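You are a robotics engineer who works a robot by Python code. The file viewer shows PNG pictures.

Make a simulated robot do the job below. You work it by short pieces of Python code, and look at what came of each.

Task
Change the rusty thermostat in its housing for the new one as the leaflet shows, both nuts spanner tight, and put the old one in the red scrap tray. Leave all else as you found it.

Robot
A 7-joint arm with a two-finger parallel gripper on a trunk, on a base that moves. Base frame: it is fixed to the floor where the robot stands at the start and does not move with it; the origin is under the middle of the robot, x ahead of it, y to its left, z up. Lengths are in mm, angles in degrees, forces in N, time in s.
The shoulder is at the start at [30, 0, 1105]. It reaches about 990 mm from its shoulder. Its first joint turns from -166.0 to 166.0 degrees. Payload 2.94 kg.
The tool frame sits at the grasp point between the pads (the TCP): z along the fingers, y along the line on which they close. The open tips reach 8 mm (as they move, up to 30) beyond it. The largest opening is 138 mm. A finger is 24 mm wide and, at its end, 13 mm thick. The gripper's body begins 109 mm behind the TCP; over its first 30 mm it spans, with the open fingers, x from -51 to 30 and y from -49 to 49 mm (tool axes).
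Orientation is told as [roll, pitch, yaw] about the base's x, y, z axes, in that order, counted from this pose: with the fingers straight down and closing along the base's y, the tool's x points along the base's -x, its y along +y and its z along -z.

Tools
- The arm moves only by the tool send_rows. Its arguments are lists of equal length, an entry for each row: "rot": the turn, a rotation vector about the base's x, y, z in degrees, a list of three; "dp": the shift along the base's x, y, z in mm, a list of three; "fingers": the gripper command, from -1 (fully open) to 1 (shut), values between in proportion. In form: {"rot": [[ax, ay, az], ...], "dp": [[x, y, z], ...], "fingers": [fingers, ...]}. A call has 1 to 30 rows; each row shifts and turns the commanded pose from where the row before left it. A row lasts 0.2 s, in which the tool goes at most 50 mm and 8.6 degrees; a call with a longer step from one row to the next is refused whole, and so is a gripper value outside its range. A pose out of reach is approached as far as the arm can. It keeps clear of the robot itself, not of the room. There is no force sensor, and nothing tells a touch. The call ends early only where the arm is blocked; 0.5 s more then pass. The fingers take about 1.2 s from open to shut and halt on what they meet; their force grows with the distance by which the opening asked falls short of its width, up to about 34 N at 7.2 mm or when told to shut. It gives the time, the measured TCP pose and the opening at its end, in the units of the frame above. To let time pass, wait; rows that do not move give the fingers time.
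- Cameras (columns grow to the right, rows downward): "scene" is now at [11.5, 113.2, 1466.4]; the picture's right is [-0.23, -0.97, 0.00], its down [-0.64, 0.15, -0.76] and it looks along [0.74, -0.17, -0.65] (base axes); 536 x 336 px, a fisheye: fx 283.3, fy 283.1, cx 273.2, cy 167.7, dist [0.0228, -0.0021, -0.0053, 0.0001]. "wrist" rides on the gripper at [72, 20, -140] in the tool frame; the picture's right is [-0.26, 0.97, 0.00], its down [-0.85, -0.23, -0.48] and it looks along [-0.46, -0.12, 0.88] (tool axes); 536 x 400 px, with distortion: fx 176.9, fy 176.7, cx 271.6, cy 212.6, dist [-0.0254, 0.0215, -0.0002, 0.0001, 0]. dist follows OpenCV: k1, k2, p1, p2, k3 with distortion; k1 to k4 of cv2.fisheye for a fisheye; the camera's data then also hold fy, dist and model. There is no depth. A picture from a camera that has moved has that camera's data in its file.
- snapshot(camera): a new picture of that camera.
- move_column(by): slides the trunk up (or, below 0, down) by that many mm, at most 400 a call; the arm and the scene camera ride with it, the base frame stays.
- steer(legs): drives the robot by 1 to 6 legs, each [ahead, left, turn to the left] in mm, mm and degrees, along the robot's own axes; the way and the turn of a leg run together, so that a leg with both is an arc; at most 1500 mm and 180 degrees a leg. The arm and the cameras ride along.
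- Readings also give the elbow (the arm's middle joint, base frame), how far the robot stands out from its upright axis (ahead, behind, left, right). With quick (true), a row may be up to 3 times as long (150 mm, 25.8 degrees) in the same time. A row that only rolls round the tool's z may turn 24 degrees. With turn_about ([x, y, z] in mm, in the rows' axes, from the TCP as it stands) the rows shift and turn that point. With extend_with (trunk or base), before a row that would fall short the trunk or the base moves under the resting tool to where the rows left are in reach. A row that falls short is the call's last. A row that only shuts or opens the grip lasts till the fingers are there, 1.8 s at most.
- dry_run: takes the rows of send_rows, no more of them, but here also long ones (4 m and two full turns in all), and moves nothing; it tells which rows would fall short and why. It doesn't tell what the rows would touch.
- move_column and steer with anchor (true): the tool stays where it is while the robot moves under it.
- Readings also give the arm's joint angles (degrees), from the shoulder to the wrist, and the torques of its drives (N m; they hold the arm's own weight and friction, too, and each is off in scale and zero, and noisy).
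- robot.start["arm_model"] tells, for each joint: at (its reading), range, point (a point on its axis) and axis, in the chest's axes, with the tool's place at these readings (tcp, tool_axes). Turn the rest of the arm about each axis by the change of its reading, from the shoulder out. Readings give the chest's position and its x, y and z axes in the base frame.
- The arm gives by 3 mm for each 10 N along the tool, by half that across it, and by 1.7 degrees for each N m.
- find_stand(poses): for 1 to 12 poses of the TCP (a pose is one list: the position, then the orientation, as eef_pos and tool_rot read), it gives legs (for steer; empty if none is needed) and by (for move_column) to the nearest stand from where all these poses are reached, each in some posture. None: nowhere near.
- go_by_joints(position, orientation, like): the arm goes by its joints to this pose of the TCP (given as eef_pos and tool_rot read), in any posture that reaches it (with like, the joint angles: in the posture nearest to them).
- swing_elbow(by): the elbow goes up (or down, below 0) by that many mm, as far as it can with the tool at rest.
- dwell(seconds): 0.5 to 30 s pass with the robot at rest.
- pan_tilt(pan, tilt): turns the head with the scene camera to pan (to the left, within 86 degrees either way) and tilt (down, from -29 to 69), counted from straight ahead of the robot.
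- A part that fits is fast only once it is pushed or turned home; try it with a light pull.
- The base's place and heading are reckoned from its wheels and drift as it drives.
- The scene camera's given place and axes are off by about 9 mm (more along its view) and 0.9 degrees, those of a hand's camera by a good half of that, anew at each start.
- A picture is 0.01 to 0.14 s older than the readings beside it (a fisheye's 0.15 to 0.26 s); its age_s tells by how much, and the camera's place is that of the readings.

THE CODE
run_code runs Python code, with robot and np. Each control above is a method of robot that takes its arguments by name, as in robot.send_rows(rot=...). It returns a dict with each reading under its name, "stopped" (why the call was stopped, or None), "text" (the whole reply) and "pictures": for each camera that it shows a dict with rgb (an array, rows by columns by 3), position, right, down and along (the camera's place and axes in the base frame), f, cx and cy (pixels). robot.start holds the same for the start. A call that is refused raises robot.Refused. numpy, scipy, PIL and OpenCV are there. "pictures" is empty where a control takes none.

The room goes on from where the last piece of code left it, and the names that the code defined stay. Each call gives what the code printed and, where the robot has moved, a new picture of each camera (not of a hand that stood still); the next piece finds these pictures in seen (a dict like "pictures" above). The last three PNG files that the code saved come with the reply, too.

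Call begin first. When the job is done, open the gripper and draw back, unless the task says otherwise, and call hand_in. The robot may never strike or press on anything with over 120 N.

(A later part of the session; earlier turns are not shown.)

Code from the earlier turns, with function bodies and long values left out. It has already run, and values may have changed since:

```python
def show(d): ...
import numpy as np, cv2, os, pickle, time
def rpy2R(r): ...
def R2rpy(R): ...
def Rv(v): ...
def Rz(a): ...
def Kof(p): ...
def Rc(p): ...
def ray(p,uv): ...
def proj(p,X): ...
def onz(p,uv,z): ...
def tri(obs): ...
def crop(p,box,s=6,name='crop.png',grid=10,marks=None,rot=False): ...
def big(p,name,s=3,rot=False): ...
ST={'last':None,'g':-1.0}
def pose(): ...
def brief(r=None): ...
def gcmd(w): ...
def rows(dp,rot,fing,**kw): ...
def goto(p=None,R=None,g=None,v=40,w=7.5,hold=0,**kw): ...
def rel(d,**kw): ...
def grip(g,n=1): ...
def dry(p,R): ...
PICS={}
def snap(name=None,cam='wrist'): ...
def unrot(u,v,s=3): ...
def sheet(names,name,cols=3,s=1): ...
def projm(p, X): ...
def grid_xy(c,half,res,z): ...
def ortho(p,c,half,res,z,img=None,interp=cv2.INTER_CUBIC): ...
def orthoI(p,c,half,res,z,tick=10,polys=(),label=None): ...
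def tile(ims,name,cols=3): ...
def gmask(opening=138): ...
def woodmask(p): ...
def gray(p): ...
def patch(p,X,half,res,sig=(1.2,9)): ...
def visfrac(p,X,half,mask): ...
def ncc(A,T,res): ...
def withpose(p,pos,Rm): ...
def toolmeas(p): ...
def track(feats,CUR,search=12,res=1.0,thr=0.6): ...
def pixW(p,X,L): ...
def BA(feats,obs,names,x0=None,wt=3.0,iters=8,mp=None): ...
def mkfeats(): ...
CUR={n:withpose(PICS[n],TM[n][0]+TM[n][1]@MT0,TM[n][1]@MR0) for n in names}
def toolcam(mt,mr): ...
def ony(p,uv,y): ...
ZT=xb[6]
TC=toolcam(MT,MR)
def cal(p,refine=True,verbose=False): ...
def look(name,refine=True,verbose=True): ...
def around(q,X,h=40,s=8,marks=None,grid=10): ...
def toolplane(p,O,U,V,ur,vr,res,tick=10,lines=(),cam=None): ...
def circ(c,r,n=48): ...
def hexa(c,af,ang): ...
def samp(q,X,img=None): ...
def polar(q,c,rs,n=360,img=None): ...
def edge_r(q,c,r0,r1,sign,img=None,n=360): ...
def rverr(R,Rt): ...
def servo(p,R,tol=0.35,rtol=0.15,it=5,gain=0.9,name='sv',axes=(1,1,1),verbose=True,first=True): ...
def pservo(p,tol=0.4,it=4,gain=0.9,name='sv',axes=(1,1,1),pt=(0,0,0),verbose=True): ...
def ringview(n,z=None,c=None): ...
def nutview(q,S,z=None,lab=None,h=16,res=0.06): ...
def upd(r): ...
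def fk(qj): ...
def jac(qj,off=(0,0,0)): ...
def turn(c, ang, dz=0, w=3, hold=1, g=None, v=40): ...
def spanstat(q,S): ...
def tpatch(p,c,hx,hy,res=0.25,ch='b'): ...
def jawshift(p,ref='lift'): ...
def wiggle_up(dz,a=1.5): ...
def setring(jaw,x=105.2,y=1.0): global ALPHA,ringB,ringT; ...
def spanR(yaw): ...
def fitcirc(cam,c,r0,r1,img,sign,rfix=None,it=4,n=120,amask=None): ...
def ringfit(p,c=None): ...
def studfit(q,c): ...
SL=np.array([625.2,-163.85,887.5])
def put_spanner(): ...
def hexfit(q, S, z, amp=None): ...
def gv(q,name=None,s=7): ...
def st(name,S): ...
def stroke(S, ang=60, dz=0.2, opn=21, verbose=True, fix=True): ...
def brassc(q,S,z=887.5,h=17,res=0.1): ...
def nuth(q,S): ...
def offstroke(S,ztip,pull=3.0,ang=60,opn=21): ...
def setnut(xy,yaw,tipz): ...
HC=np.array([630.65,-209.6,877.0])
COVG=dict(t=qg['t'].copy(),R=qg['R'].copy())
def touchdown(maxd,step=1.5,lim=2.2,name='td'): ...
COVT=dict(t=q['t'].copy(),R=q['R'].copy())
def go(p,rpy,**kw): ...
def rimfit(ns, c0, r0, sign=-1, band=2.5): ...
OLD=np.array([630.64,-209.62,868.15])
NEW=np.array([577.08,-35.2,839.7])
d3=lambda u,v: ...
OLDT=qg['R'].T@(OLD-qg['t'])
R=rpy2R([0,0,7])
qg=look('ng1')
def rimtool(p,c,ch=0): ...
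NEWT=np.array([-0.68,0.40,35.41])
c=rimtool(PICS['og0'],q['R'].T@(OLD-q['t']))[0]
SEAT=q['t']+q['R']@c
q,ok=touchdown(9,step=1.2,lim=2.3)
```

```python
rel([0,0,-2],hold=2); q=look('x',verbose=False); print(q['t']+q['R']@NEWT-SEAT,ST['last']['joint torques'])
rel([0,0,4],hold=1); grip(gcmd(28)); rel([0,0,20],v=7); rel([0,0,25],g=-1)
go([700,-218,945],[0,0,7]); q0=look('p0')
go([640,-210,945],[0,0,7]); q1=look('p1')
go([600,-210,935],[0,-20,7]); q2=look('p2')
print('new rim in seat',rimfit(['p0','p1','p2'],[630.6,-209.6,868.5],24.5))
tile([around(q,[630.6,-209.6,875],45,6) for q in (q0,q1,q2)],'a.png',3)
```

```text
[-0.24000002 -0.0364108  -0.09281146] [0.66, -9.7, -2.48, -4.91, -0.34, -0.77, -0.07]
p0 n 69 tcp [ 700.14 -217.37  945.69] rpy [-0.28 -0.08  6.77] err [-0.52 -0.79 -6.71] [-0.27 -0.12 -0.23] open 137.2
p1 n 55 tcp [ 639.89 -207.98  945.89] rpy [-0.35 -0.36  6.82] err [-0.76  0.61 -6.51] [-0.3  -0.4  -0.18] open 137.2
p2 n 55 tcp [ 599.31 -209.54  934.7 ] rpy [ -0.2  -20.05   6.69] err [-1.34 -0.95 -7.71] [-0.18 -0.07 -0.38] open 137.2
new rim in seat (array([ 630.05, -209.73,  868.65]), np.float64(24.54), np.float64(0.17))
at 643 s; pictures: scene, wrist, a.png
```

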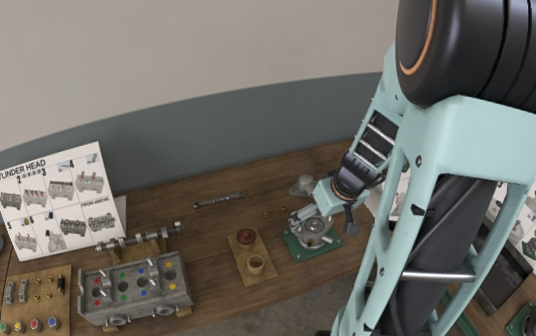

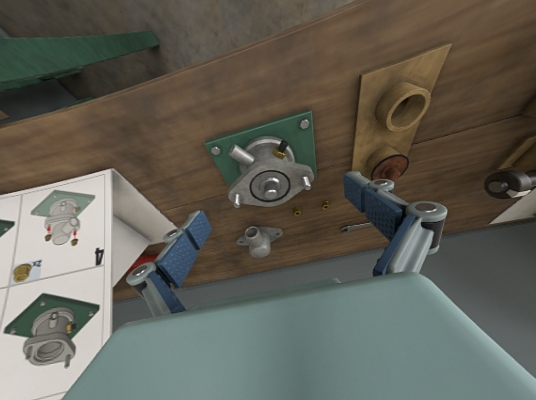

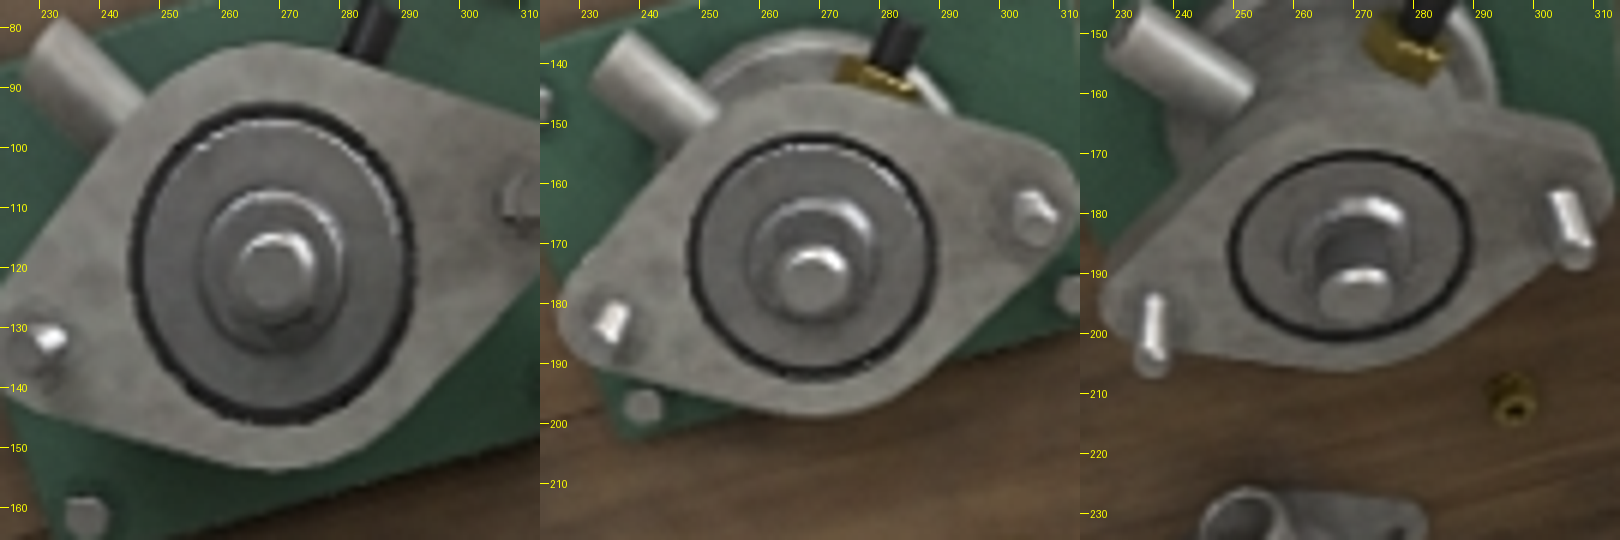

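```python
go([680,-220,975],[0,0,6.8]); go(COVT['t']+[0,0,90],[0,0,6.8],g=gcmd(66)); go(COVT['t']+[0,0,36],[0,0,6.8],v=20)
q=pservo(COVT['t']+[0,0,33],tol=0.8)
rel([0,0,-33],v=10,hold=1); q=pservo(COVT['t'],tol=0.5,it=3,gain=0.7)
grip(gcmd(54)); grip(1); qg=look('cr0'); brief()
rel([0,0,25],v=6,hold=1); q=look('cr1')
CT=COVG['R'].T@(HC-COVG['t']); print(CT)
hl=COVG['R'].T@(np.array([*SL[:2],877])-COVG['t']); hr=COVG['R'].T@(np.array([636.1,-255.3,877])-COVG['t']); print(hl,hr)
tile([toolplane(PICS[n],[0,0,CT[2]],[0,1,0],[-1,0,0],(-65,65),(-45,25),0.16,lines=[circ((hl[1],-hl[0]),4.5),circ((hr[1],-hr[0]),4.5)]) for n in ['cov2','cov6','covset','cr1']],'a.png',2)
```

```text
pservo 0 n 42 [ 0.81 -0.27 -4.27] [-0.11  0.01  6.58]
  pservo 1 n 43 [ 0.59 -0.17 -0.16] [-0.11 -0.09  6.61]
  pservo 0 n 39 [0.03 0.81 0.15] [-0.14  0.02  6.57]
  pservo 1 n 36 [-0.37 -0.29  1.14] [-0.14 -0.01  6.59]
  pservo 2 n 39 [-0.38 -0.41 -0.23] [-0.17 -0.02  6.57]
cr0 n 41 tcp [ 834.81 -258.74  853.39] rpy [-0.19 -0.02  6.58] err [-0.73 -1.18 -7.11] [-0.19 -0.04 -0.22] open 50.8
t 651.1 pos [836.7, -258.9, 853.1] rot [-0.1, -0.1, 6.6] open 50.8 q [11.8, 55.6, -7.2, 66.8, 6.8, 58.0, -26.1] tq [0.49, -22.07, -1.48, -7.63, 0.02, -0.2, -0.13] chest 1106.2  
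cr1 n 40 tcp [ 834.21 -259.34  879.55] rpy [-0.14 -0.05  6.6 ] err [-1.33 -1.77 -5.95] [-0.13 -0.07 -0.2 ] open 50.8
[ 1.03645589  0.96145608 45.52354197]
[ 0.98257604 47.03484482 45.5938727 ] [  1.08436322 -45.06229072  45.45328697]
at 653 s; pictures: scene, wrist, a.png
```

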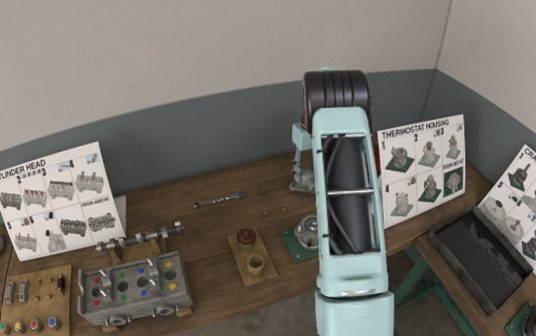

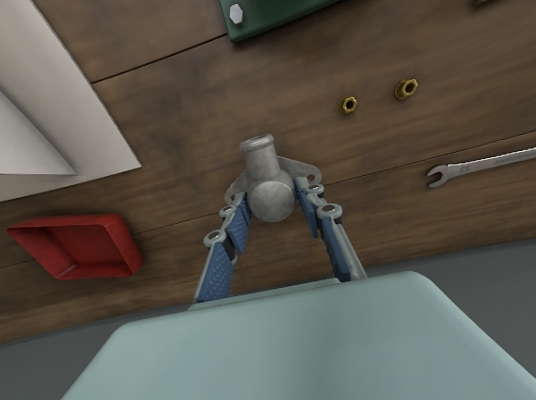

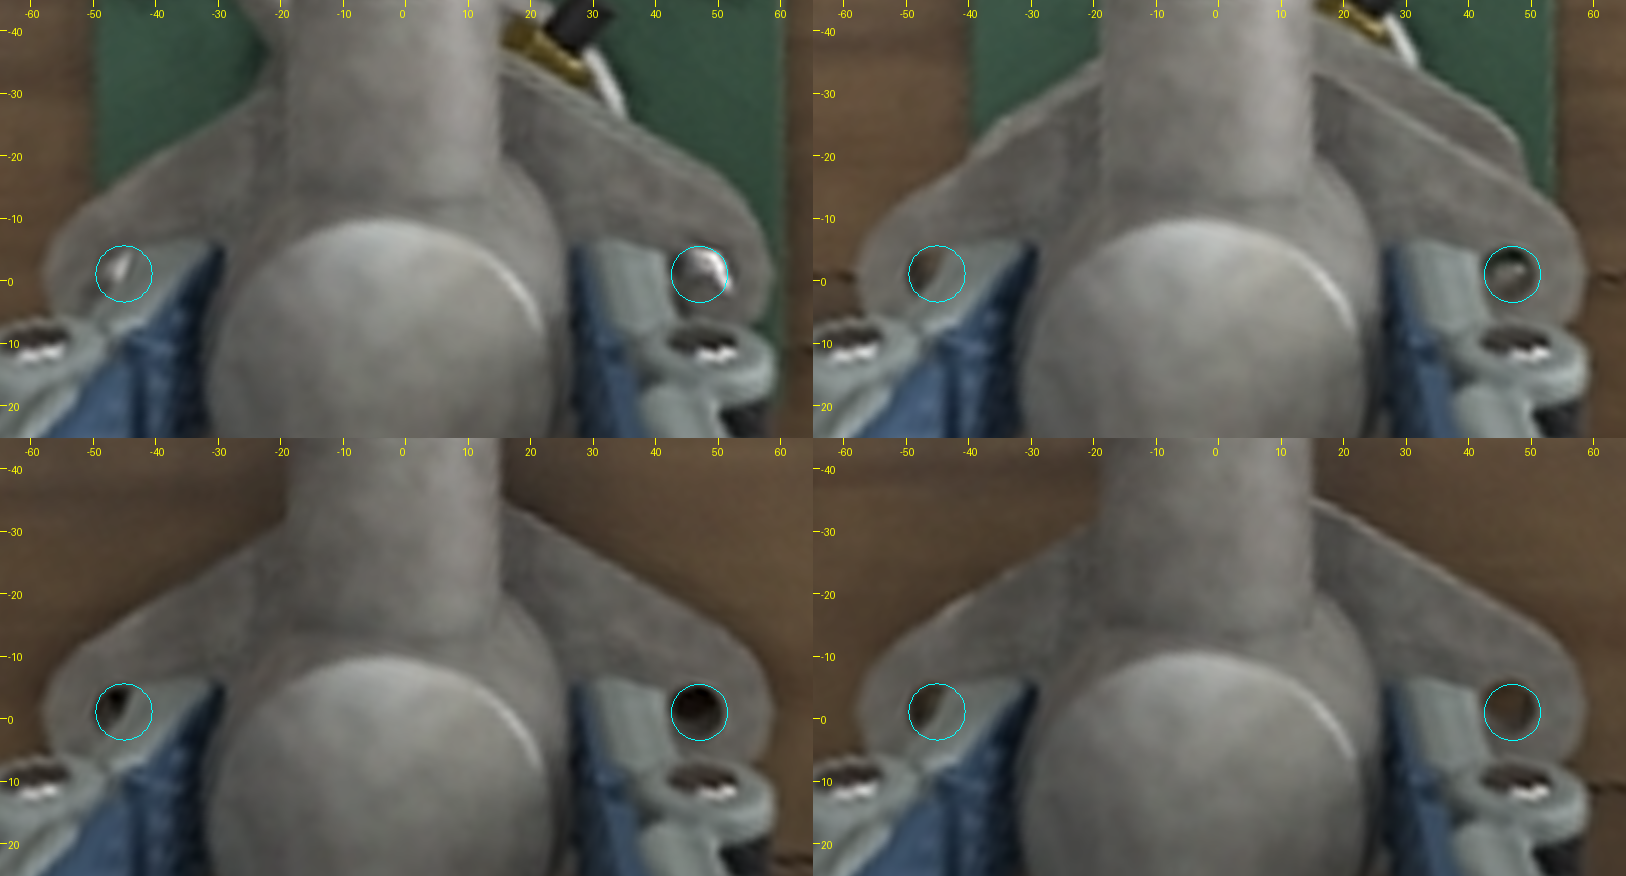

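```python
CG=COVG['t']+[0.4,0.05,0.37]
go([834,-259,995],[0,0,7.05],v=25); go(CG+[0,0,70],[0,0,7.05],v=30); go(CG+[0,0,40],[0,0,7.05],v=15)
q=pservo(CG+[0,0,36],tol=0.8)
rel([0,0,-13],v=4,hold=1)
q=pservo(CG+[0,0,23],tol=0.3,it=5,gain=0.7,axes=(1,1,0)); print(q['t']-CG,R2rpy(q['R']),R2rpy(COVG['R']))
def covview(n): return toolplane(PICS[n],[0,0,CT[2]],[0,1,0],[-1,0,0],(-65,65),(-45,25),0.16,lines=[circ((hl[1],-hl[0]),4.5),circ((hr[1],-hr[0]),4.5)])
tile([covview('cov5'),covview('sv')],'a.png',2)
```

```text
pservo 0 n 67 [-0.41  0.57 -3.37] [-0.11 -0.1   7.11]
  pservo 1 n 63 [ 1.16  0.48 -1.06] [-0.09 -0.11  7.09]
  pservo 2 n 64 [-0.19 -0.22  0.55] [-0.07 -0.05  7.09]
  pservo 0 n 64 [ 0.25 -1.41 -0.  ] [-0.06 -0.07  7.07]
  pservo 1 n 63 [-0.65  0.04 -0.  ] [-0.07 -0.06  7.09]
  pservo 2 n 63 [-0.62  0.26 -0.  ] [-0.07 -0.08  7.1 ]
  pservo 3 n 64 [ 0.29 -0.01 -0.  ] [-0.09 -0.08  7.09]
[-0.29061656  0.00591895 23.62673313] [-0.09081746 -0.07554878  7.08605742] [0.08746203 0.0003874  6.86038837]
at 661 s; pictures: scene, wrist, a.png
```

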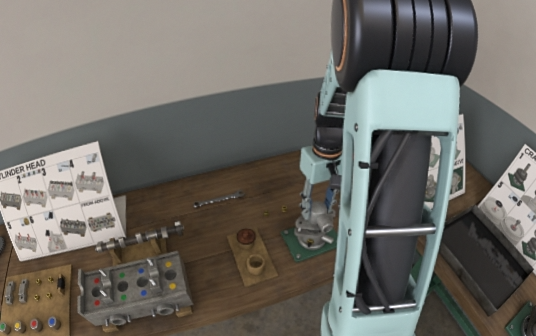

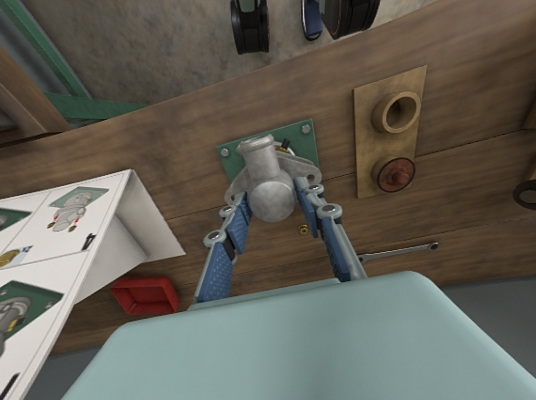

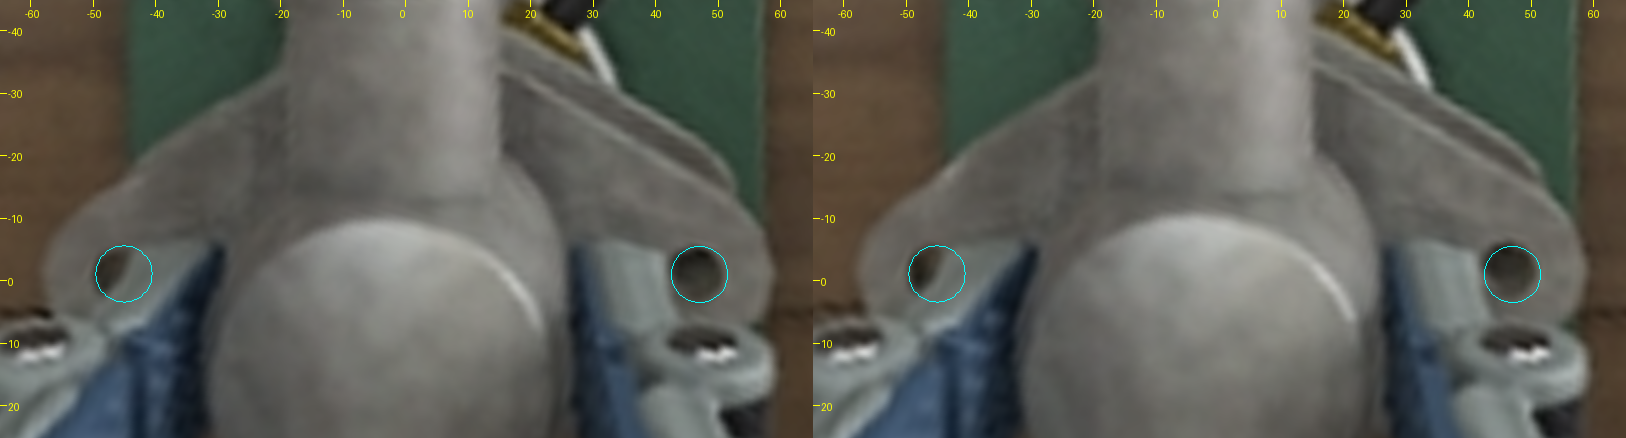

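```python
CG=COVG['t']+[0.7,0.05,0.37]
rel([0.6,0,-1.5],hold=1); q=look('x',verbose=False); print(q['t']-CG)
q,ok=touchdown(27,step=1.8,lim=2.6); print(ok,q['t']-CG)
tile([covview('cov2'),covview('td')],'a.png',2)
```

```text
[ 0.88835857  0.71804407 22.00050592]
  z 943.58 lag 0.47 [ 632.23 -209.45] [0.43, -13.03, -0.98, -7.12, 0.05, -0.29, -0.06]
  z 941.20 lag -0.12 [ 632.22 -210.51] [0.11, -12.9, -1.16, -7.04, 0.09, -0.3, -0.01]
  z 939.54 lag 0.03 [ 632.32 -210.45] [0.01, -13.59, -1.34, -7.19, 0.03, -0.39, -0.07]
  z 937.02 lag -0.70 [ 632.39 -210.58] [0.29, -13.37, -1.18, -7.13, -0.02, -0.25, 0.0]
  z 936.55 lag 0.64 [ 632.81 -210.49] [-0.29, -13.66, -1.41, -8.21, -0.09, -0.72, 0.0]
  z 934.47 lag 0.35 [ 632.66 -210.49] [0.12, -13.46, -1.36, -6.87, 0.06, -0.56, -0.03]
  z 932.63 lag 0.32 [ 632.62 -210.42] [0.73, -14.26, -1.02, -7.55, 0.07, -0.52, -0.1]
  z 930.63 lag 0.12 [ 632.87 -210.44] [-0.18, -13.86, -1.64, -8.57, -0.01, -1.17, -0.14]
  z 929.14 lag 0.43 [ 632.69 -210.41] [0.32, -13.33, -1.28, -7.69, 0.14, -0.52, -0.12]
  z 926.75 lag -0.17 [ 632.65 -210.45] [1.14, -13.92, -1.29, -8.8, -0.14, -0.96, -0.14]
  z 925.14 lag 0.03 [ 632.57 -210.41] [0.65, -14.01, -0.69, -8.0, 0.0, -0.63, -0.03]
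  z 923.75 lag 0.43 [ 632.62 -210.42] [0.22, -13.31, -1.22, -7.88, 0.02, -0.41, -0.02]
  z 922.91 lag 1.40 [ 632.42 -210.5 ] [1.97, -12.42, -1.52, -6.75, -0.14, -0.58, -0.17]
  z 922.89 lag 3.18 [ 632.46 -210.41] [0.56, -10.8, -1.19, -5.52, 0.1, -0.7, -0.01]
True [-0.04560412  0.03718171 -0.00094662]
at 669 s; pictures: scene, wrist, a.png
```

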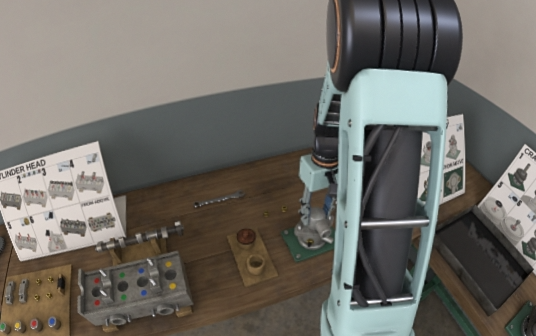

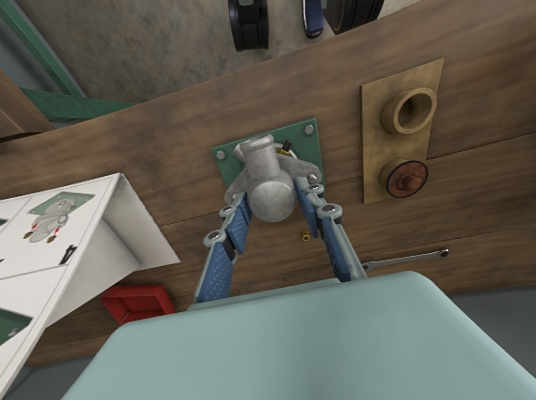

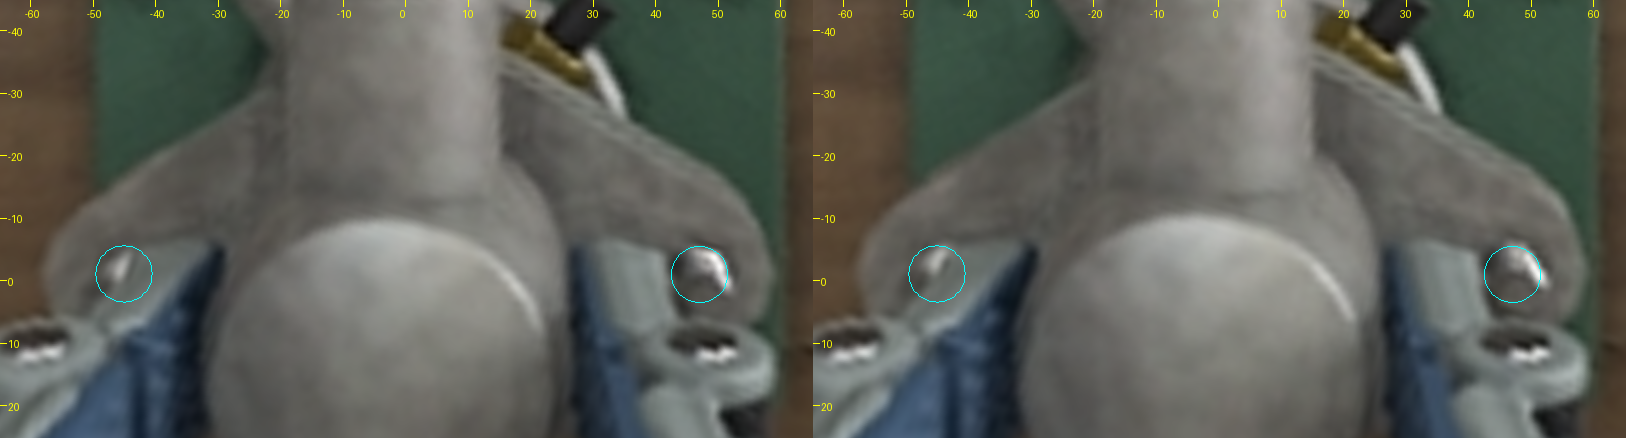

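```python
rel([0,0,3],hold=1); grip(gcmd(62)); rel([0,0,36],v=9); rel([0,0,20])
go([760,-135,965],[0,0,-40],g=gcmd(24)); R=rpy2R([0,0,-83]); go([756,-150,870],R,v=25); q=look('nt')
def holefit(q,c):
    g=np.ascontiguousarray(np.log(q['rgb'][...,0].astype(np.float32)+10)); return fitcirc(q,c,2.4,5.4,g,+1)
cL=holefit(q,[756.3,-104.8,ZT+10]); cR=holefit(q,[761,-165,ZT+10]); print(cL,cR,hexfit(q,cL[0],ZT+10))
tile([orthoI(q,cL[0],16,0.06,ZT+10,tick=5,polys=[[cL[0]],hexa(cL[0],13,37)]),orthoI(q,cR[0],16,0.06,ZT+10,tick=5,polys=[[cR[0]],hexa(cR[0],13,37)])],'a.png',2)
```

```text
nt n 43 tcp [ 757.5  -150.1   870.76] rpy [ -0.21  -0.01 -83.22] err [ 0.49 -1.39 -5.86] [-0.04  0.2  -0.22] open 24.0
(array([ 755.83160571, -105.8413879 ,  809.22621827]), np.float64(3.4809472348623225), np.float64(0.16476778442178053)) (array([ 761.13227075, -165.12976481,  809.22621827]), np.float64(3.547490286637096), np.float64(0.1628883528964647)) (np.float64(37.2), np.float64(0.068))
at 676 s; pictures: scene, wrist, a.png
```

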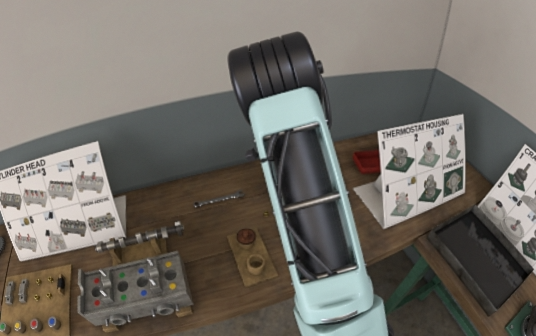

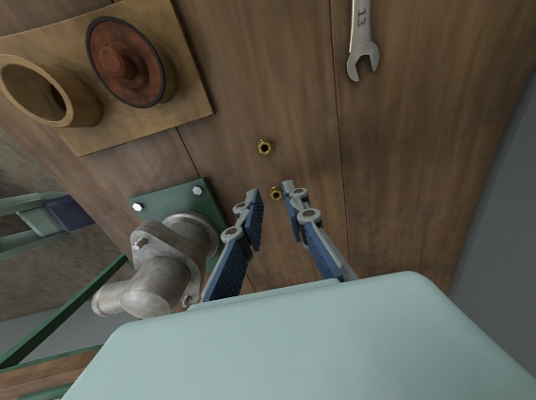

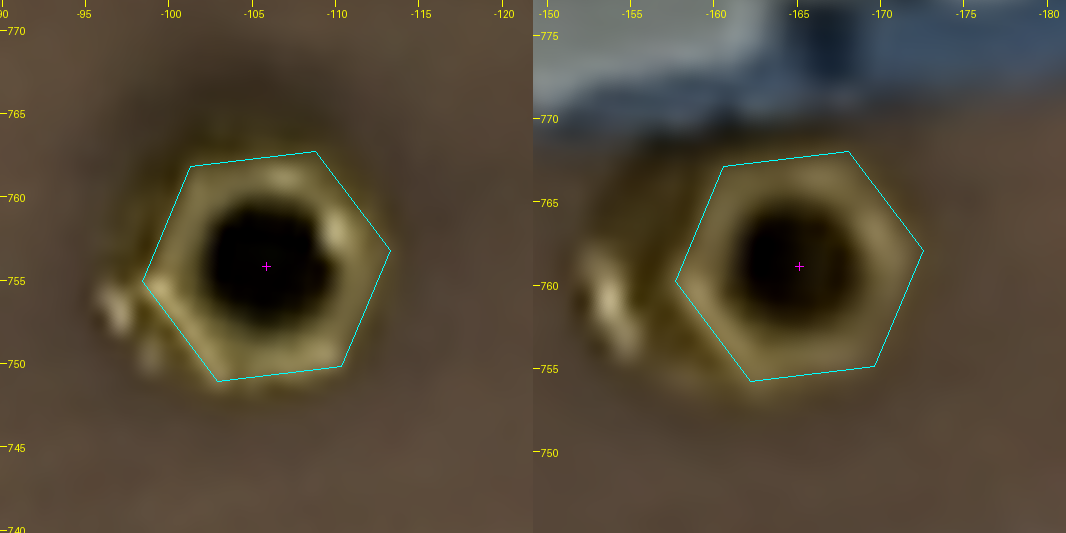

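```python
NP=np.array([-3,0.5,29.7])
def picknut(c,yaw):
    R=rpy2R([0,0,yaw]); go(np.array([c[0],c[1],ZT+35])-R@NP,R,g=gcmd(24),v=25); rel([0,0,-20],v=10,hold=1)
    q=pservo([c[0],c[1],ZT+15],pt=NP,tol=0.5,it=3,gain=0.8)
    rel([0,0,-11.3],v=4,hold=1); q=st('pn0',c); grip(1); qg=st('pn1',c)
    T=qg['R'].T@(np.array([c[0],c[1],ZT+10])-qg['t']); print('nut top in tool',T)
    rel([0,0,40],v=10,hold=1); q=st('pn2',c); return T
def nuttool(p,T):
    cam=dict(TC); cam['rgb']=p['rgb']; return holefit(cam,T)
def nutv(n,T): return toolplane(PICS[n],[0,0,T[2]],[0,1,0],[-1,0,0],(-16,16),(-14,18),0.08,tick=5,lines=[hexa((T[1],-T[0]),13,30)])
NT=picknut(cL[0],-83)
print(nuttool(PICS['pn1'],NT),nuttool(PICS['pn2'],NT))
tile([nutv(n,NT) for n in ['pn0','pn1','pn2']],'a.png',3)
```

```text
pservo 0 n 36 [-0.15  0.21 -0.25] [ -0.21  -0.06 -83.03]
pn0 tip [ -0.32  -0.23 802.84] yaw -83.0/-83.0 open 24.0 tq [0.57, -18.67, -2.6, -6.53, 0.08, -0.36, -0.08]
pn1 tip [ -0.26  -0.29 802.98] yaw -83.0/-83.0 open 13.2 tq [0.13, -18.18, -3.11, -6.36, 0.1, -0.33, -0.03]
nut top in tool [-2.74507265  0.7591324  23.44767589]
pn2 tip [ -0.4   -0.97 843.8 ] yaw -83.0/-83.0 open 13.2 tq [0.71, -17.4, -3.2, -6.97, -0.02, -0.15, 0.06]
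(array([-3.15640699,  0.40340701, 23.44767589]), np.float64(3.650821625355913), np.float64(0.15229804936388058)) (array([-1.61177686, -0.14633431, 23.44767589]), np.float64(4.929695086635886), np.float64(0.08074759334054163))
at 681 s; pictures: scene, wrist, a.png
```

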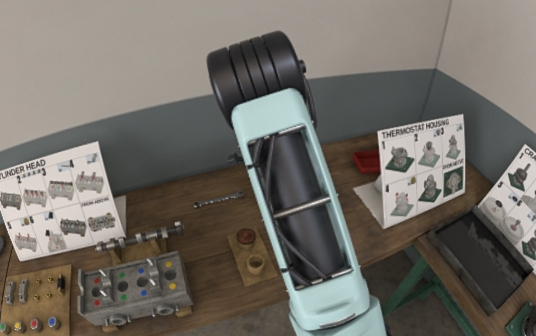

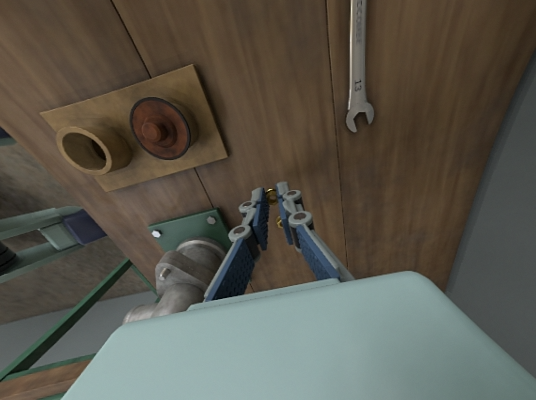

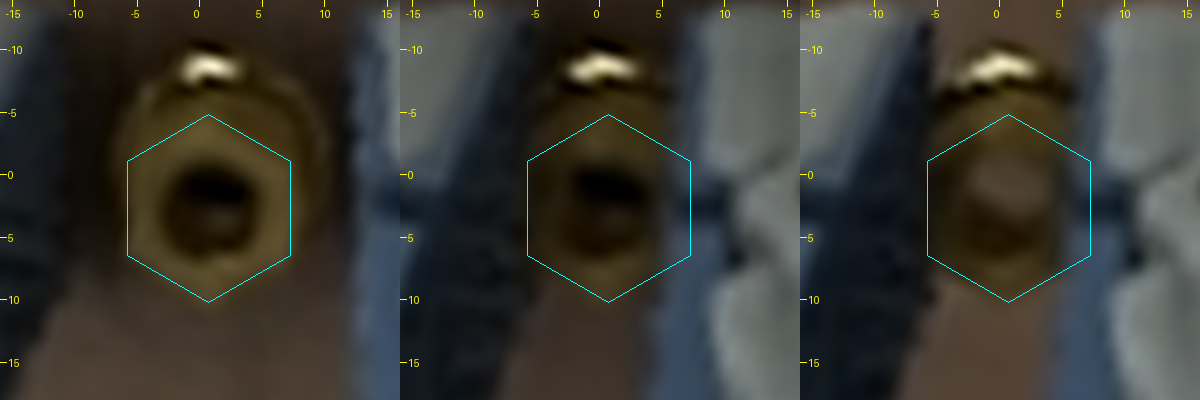

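```python
NB=np.array([-2.85,0.35,33.45]); SL2=np.array([625.0,-164.0,887.5])
p=ST['cp'].copy(); p[2]=975; goto(p,v=25); R=rpy2R([0,0,-53])
go(np.array([*SL2[:2],932])-R@NB,R,v=30); q=pservo([*SL2[:2],930],pt=NB,tol=1.0)
rel([0,0,-37],v=8,hold=1); q=pservo([*SL2[:2],892],pt=NB,tol=0.35,it=5,gain=0.7,axes=(1,1,0)); print(q['t']+q['R']@NB)
ims=[gv(q,s=5)]
q,ok=touchdown(14,step=1.5,lim=2.3); print(ok,q['t']+q['R']@NB); ims.append(gv(q,s=5)); tile(ims,'a.png',2)
```

```text
pservo 0 n 69 [ 0.34 -0.05 -0.95] [ -0.37   0.08 -52.97]
  pservo 0 n 60 [ 0.13  0.47 -0.  ] [ -0.4    0.12 -53.08]
  pservo 1 n 60 [-0.02 -0.18 -0.  ] [ -0.3    0.05 -53.08]
[ 625.02360019 -163.8167452   894.23742562]
  z 926.04 lag -0.19 [ 623.05 -161.67] [0.51, -11.89, -1.49, -6.37, 0.1, -0.39, -0.02]
  z 924.42 lag -0.31 [ 622.94 -161.71] [0.37, -11.68, -1.58, -5.75, 0.12, -0.32, -0.11]
  z 923.21 lag -0.02 [ 622.84 -161.63] [0.56, -12.38, -2.07, -6.12, 0.11, -0.29, 0.0]
  z 921.68 lag -0.04 [ 622.95 -161.84] [0.28, -11.92, -1.45, -6.21, 0.15, -0.36, -0.01]
  z 920.65 lag 0.42 [ 622.94 -161.68] [0.32, -12.37, -1.84, -6.71, 0.12, -0.31, -0.02]
  z 919.04 lag 0.31 [ 623.24 -161.83] [0.52, -12.03, -2.04, -6.25, 0.2, -0.31, -0.08]
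  z 916.82 lag -0.41 [ 623.39 -162.02] [0.09, -12.1, -1.28, -6.31, 0.1, -0.27, 0.01]
  z 915.68 lag -0.05 [ 623.37 -162.14] [-0.97, -12.1, -1.69, -6.72, 0.08, 0.01, 0.09]
  z 915.57 lag 1.34 [ 623.32 -162.13] [0.05, -11.92, -1.72, -4.96, 0.03, 0.23, -0.03]
  z 915.44 lag 2.71 [ 623.32 -162.04] [-0.15, -10.51, -1.66, -3.99, 0.06, 0.17, 0.01]
True [ 625.21073323 -164.26752216  881.99693521]
at 691 s; pictures: scene, wrist, a.png
```

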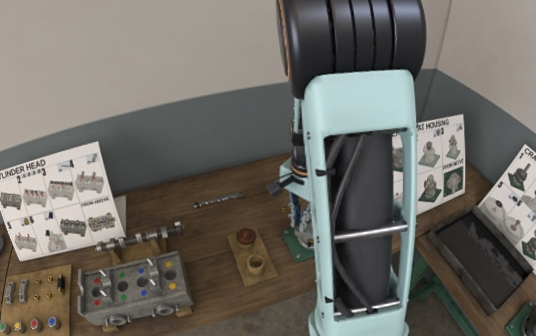

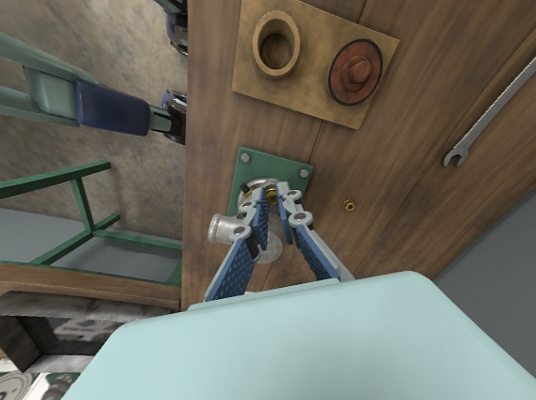

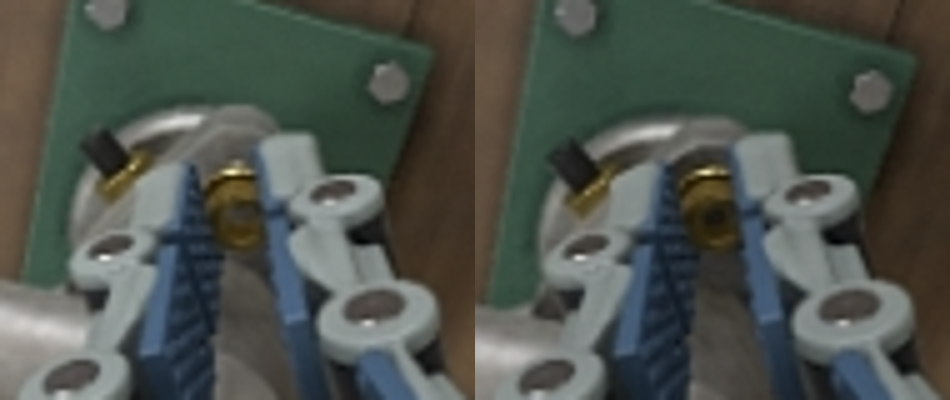

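```python
def tipof(q,S): return q['t']+q['R']@NP-[S[0],S[1],0]
def cw(S,press,pull=True,ang=60):
    q1=look('k1',verbose=False); o1=q1['open']
    turn(ST['cp']+ST['cR']@NP,-ang,dz=-0.2,w=6,hold=1); q2=look('k2',verbose=False); tq=ST['last']['joint torques']
    s='open %.1f %.1f tip %s %s lag %.2f tq %s'%(o1,q2['open'],tipof(q1,S).round(1),tipof(q2,S).round(1),R2rpy(q2['R'])[2]-R2rpy(ST['cR'])[2],tq); rise=0
    if pull:
        rel([0,0,press+3],hold=1); q4=look('k4',verbose=False); rise=q4['t'][2]-q2['t'][2]; s+=' pull-rise %.2f'%rise; rel([0,0,-3],hold=1)
    elif press: rel([0,0,press])
    print(s); return rise,q2
def regrip(S,ztip,ang=60,press=0):
    grip(gcmd(21)); q3=look('k3',verbose=False)
    turn(ST['cp']+ST['cR']@NP,ang,w=8.5,hold=1)
    for i in range(2):
        q=look('k0',verbose=False); e=np.array([0,0,ztip])-tipof(q,S)
        if np.abs(e).max()>0.8: rel(e*0.7,hold=1)
        else: break
    grip(1)
    if press: rel([0,0,-press],hold=1)
    return q
rise,q=cw(SL2,2.5); ON=1
q0=regrip(SL2,885.7,press=2); print(nuth(q0,SL))
rise,q=cw(SL2,2); ON+=1
gv(q,'a.png')
```

```text
open 13.2 13.2 tip [  0.4  -0.3 885.8] [  0.1  -0.7 885.5] lag -0.07 tq [-1.23, -10.45, -1.58, -4.27, 0.52, 0.01, 0.02] pull-rise 0.11
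(np.float64(886.9), 257)
open 13.1 13.1 tip [  0.    0.2 885.4] [  0.4  -0.1 885.2] lag -0.03 tq [-1.14, -9.62, -1.28, -5.37, 0.7, -0.25, 0.01] pull-rise 0.11
at 701 s; pictures: scene, wrist, a.png
```

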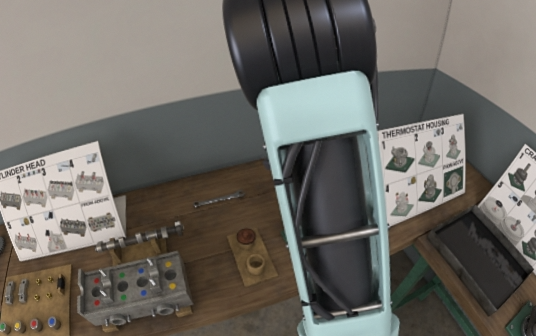

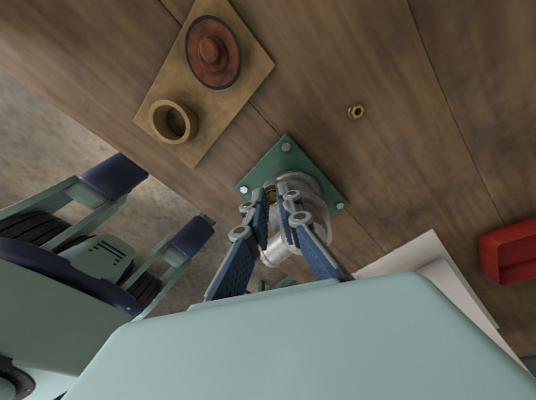

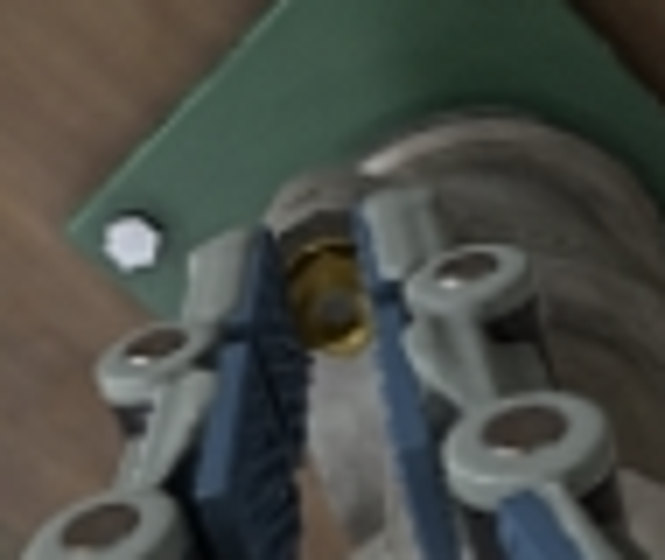

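```python
for k in range(20):
    q0=regrip(SL2,885.8-0.208*ON); print(ON,nuth(q0,SL),end=' ')
    rise,q=cw(SL2,0,pull=False); ON+=1
    lag=R2rpy(q['R'])[2]-R2rpy(ST['cR'])[2]
    if lag>0.7 or ST['last']['joint torques'][6]>0.25 or q['open']>14 or ST['last']['stopped']: print('resistance'); break
print(ON); gv(q,'a.png')
```

```text
2 (np.float64(887.09), 250) open 13.0 13.0 tip [ -0.2   0.5 885.7] [  0.6   0.3 885.5] lag 0.01 tq [0.21, -11.2, -3.85, -5.47, -0.33, -0.17, 0.01]
3 (np.float64(886.81), 254) open 12.8 12.8 tip [ -0.1   0.4 884.8] [  0.5   0.1 884.5] lag -0.11 tq [-0.22, -11.13, -2.69, -5.99, 0.09, 0.0, 0.0]
4 (np.float64(886.52), 254) open 13.4 13.4 tip [ -0.1   0.2 885. ] [  0.5   0.  884.6] lag 0.21 tq [-0.61, -12.71, -2.7, -5.03, 0.1, 0.52, 0.0]
5 (np.float64(886.29), 248) open 13.2 13.2 tip [  0.1   0.  884.7] [  0.4  -0.3 884.6] lag -0.25 tq [-1.48, -12.45, -1.74, -6.3, 0.41, 0.47, 0.06]
6 (np.float64(886.09), 255) open 13.2 13.2 tip [ -0.    0.2 884.7] [  0.4   0.  884.4] lag -0.01 tq [-0.11, -12.18, -2.34, -5.78, 0.21, 0.81, 0.05]
7 (np.float64(885.78), 254) open 13.1 13.1 tip [ -0.    0.2 883.7] [  0.4   0.  883.4] lag -0.33 tq [1.13, -13.49, -3.69, -6.58, -0.42, 0.18, -0.04]
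8 (np.float64(886.06), 251) open 13.1 13.1 tip [  0.3  -0.2 884.9] [  0.2  -0.6 884.8] lag -0.29 tq [-0.44, -11.81, -3.2, -5.32, -0.12, 0.51, 0.09]
9 (np.float64(885.71), 248) open 13.2 13.2 tip [ -0.2   0.4 884.4] [  0.6   0.1 884.2] lag -0.14 tq [-0.95, -11.29, -2.41, -5.06, 0.0, 0.54, 0.09]
10 (np.float64(885.64), 249) open 13.2 13.2 tip [ -0.4   0.7 883.7] [  0.8   0.6 883.5] lag -0.18 tq [0.0, -12.99, -2.48, -7.41, -0.02, -0.36, -0.09]
11 (np.float64(885.12), 253) open 13.3 13.3 tip [ -0.    0.2 884.2] [  0.4  -0.1 884. ] lag -0.31 tq [-0.87, -10.93, -2.57, -4.64, 0.17, 0.75, 0.03]
12 (np.float64(885.17), 248) open 13.1 13.1 tip [ -0.4   0.7 883.5] [  0.7   0.4 883.3] lag -0.10 tq [-0.44, -12.18, -3.1, -6.66, 0.15, 0.25, 0.01]
13 (np.float64(884.85), 251) open 13.2 13.2 tip [ -0.1   0.3 883.4] [  0.5   0.1 883.1] lag -0.20 tq [0.3, -12.11, -2.53, -5.8, 0.08, 0.58, 0.0]
14 (np.float64(884.61), 249) open 13.2 13.2 tip [  0.4  -0.3 883.4] [  0.3  -0.5 883.4] lag -0.16 tq [-1.69, -11.8, -1.51, -7.04, 0.72, -0.29, 0.05]
15 (np.float64(884.65), 250) open 13.4 13.4 tip [  0.2  -0.  882.7] [  0.3  -0.3 882.4] lag -0.34 tq [-1.52, -11.14, -1.96, -5.67, 0.46, 0.33, 0.0]
16 (np.float64(884.51), 253) open 13.4 13.4 tip [ -0.2   0.4 882.5] [  0.5   0.2 882.3] lag -0.05 tq [-0.58, -12.42, -2.98, -5.81, 0.05, 0.05, -0.02]
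17 (np.float64(884.18), 244) open 13.1 13.1 tip [  0.3  -0.2 882.8] [  0.4  -0.3 882.6] lag -0.19 tq [-1.53, -11.32, -1.1, -4.4, 0.49, 0.53, 0.03]
18 (np.float64(883.95), 250) open 13.2 13.2 tip [  0.6  -0.7 881.6] [  0.1  -1.1 881.5] lag -0.10 tq [-1.14, -13.51, -2.06, -7.9, 0.61, -0.45, 0.03]
19 (np.float64(883.64), 249) open 13.5 13.5 tip [  0.5  -0.6 882.4] [  0.1  -0.9 882.1] lag -0.14 tq [-1.55, -11.19, -1.54, -5.35, 0.66, -0.1, 0.05]
20 (np.float64(883.84), 249) open 13.5 13.5 tip [  0.3  -0.2 881.2] [  0.3  -0.6 881. ] lag -0.36 tq [-1.21, -11.79, -1.78, -7.12, 0.54, -0.04, -0.04]
21 (np.float64(883.31), 247) open 13.4 13.4 tip [  0.2  -0.1 881.5] [  0.4  -0.4 881.2] lag -0.19 tq [-0.16, -11.67, -2.69, -6.78, 0.1, -0.44, -0.01]
22
at 827 s; pictures: scene, wrist, a.png
```

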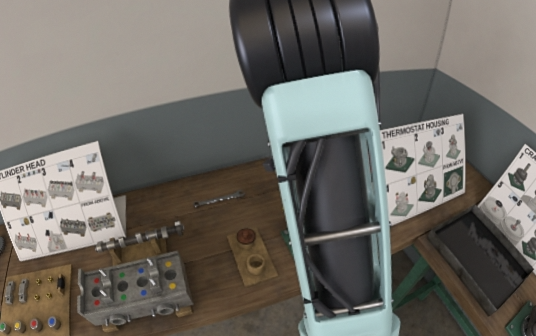

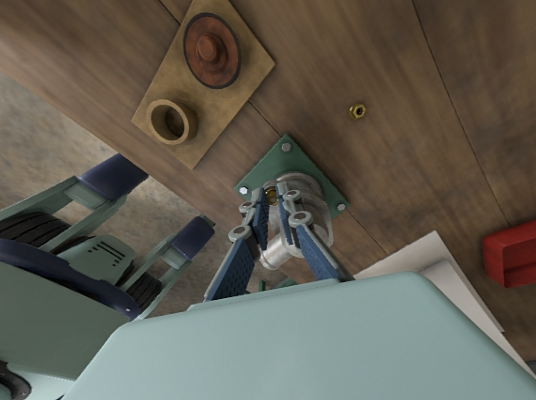

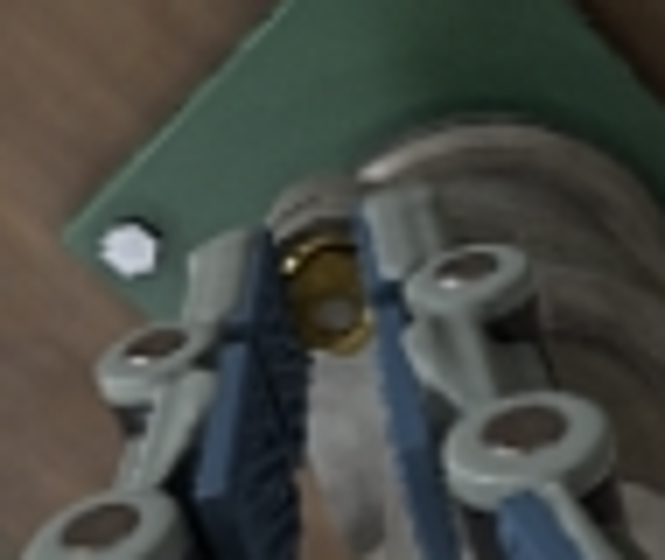

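```python
def fine(S,ztip,step=10,tl=0.2):
    q0=regrip(S,ztip); print('h',nuth(q0,S))
    for k in range(int(60/step)):
        turn(ST['cp']+ST['cR']@NP,-step,dz=-0.2*step/60,w=5,hold=1); q=look('k2',verbose=False); lag=R2rpy(q['R'])[2]-R2rpy(ST['cR'])[2]; t7=ST['last']['joint torques'][6]
        print('   yaw %.1f lag %.2f t7 %.2f open %.1f'%(R2rpy(q['R'])[2],lag,t7,q['open']),tipof(q,S).round(2))
        if lag>0.7 or t7>tl or q['open']>14: return True,q
    return False,q
for k in range(4):
    print('stroke',ON+1); hit,q=fine(SL2,max(881.0,885.8-0.208*ON))
    if hit: break
    ON+=1
gv(q,'a.png')
```

```text
stroke 23
h (np.float64(883.33), 245)
   yaw -62.9 lag 0.10 t7 -0.04 open 13.2 [ -0.16   0.67 881.09]
   yaw -73.0 lag 0.01 t7 0.00 open 13.2 [ -0.02   0.58 881.2 ]
   yaw -83.2 lag -0.25 t7 0.02 open 13.2 [  0.13   0.72 881.35]
   yaw -93.1 lag -0.12 t7 0.06 open 13.2 [  0.26   0.56 881.2 ]
   yaw -103.2 lag -0.20 t7 0.06 open 13.2 [  0.44   0.45 880.98]
   yaw -113.0 lag -0.03 t7 0.05 open 13.2 [  0.66   0.38 881.09]
stroke 24
h (np.float64(882.57), 240)
   yaw -63.0 lag -0.03 t7 0.08 open 13.5 [  0.05   0.13 880.92]
   yaw -73.1 lag -0.07 t7 0.14 open 13.5 [  0.15   0.15 880.78]
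   yaw -82.8 lag 0.24 t7 0.20 open 13.5 [  0.18   0.13 880.87]
   yaw -92.5 lag 0.51 t7 0.22 open 13.5 [  0.29   0.11 880.64]
at 842 s; pictures: scene, wrist, a.png
```

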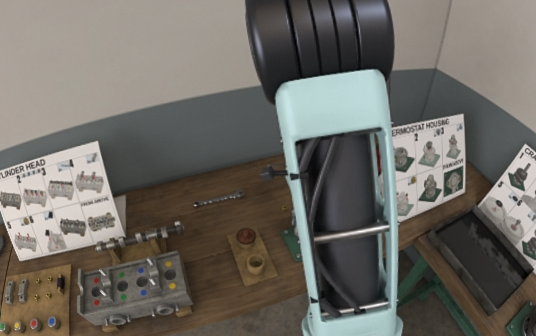

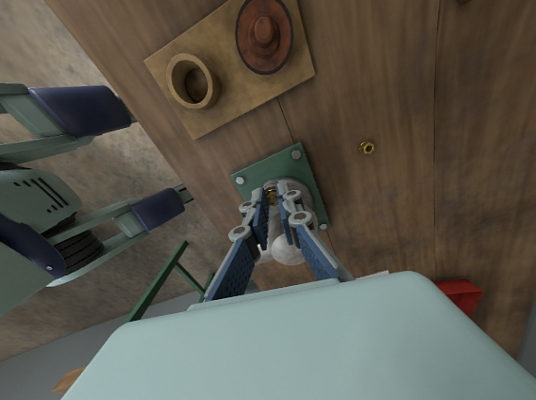

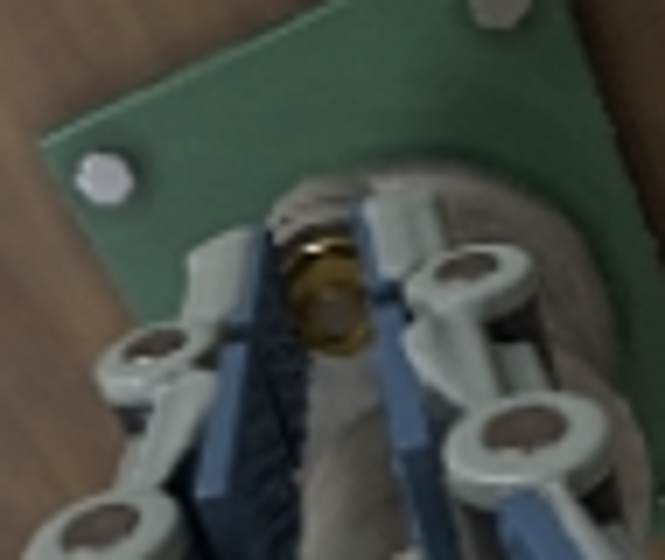

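```python
grip(gcmd(21)); q=look('x',verbose=False); ST['op']=ST['cp']-q['t']; print(hexfit(q,SL,887.3),ST['op'])
rel([0,0,15],v=5); rel([0,0,50],v=20)
go([720,-165,975],[0,0,0]); go([761,-165,960],[0,0,97],g=gcmd(24))
NT2=picknut(cR[0],97)
print(nuttool(PICS['pn0'],NT2),nuttool(PICS['pn1'],NT2))
tile([nutv(n,NT2) for n in ['pn0','pn1','pn2']],'a.png',3)
```

```text
(np.float64(28.5), np.float64(0.107)) [3.91810907 1.86037898 2.04438783]
  pservo 0 n 47 [-0.35  0.51  0.25] [-0.15  0.05 96.74]
  pservo 1 n 48 [-0.54  0.44  0.08] [-0.18  0.05 96.75]
  pservo 2 n 47 [-0.79 -0.45  0.15] [-0.21  0.05 96.74]
  pservo 3 n 46 [-0.84 -0.45  0.19] [-0.21  0.04 96.75]
pn0 tip [  0.2   -0.66 803.01] yaw 96.8/97.0 open 24.4 tq [-0.37, -18.42, 0.15, -7.2, 0.05, -0.16, -0.07]
pn1 tip [  0.17  -0.74 802.9 ] yaw 96.8/97.0 open 13.2 tq [0.01, -19.0, 0.24, -6.29, 0.04, -0.26, -0.03]
nut top in tool [-3.74150613  0.55900012 23.37407104]
pn2 tip [  0.98  -0.34 843.93] yaw 96.8/97.0 open 13.2 tq [0.41, -17.95, 0.04, -7.55, 0.12, -0.2, -0.01]
(array([-4.25996844,  0.48761386, 23.37407104]), np.float64(3.689162727248664), np.float64(0.09742879275336502)) (array([-4.50968184,  0.62093942, 23.37407104]), np.float64(3.777257327981244), np.float64(0.11361373997308652))
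at 858 s; pictures: scene, wrist, a.png
```

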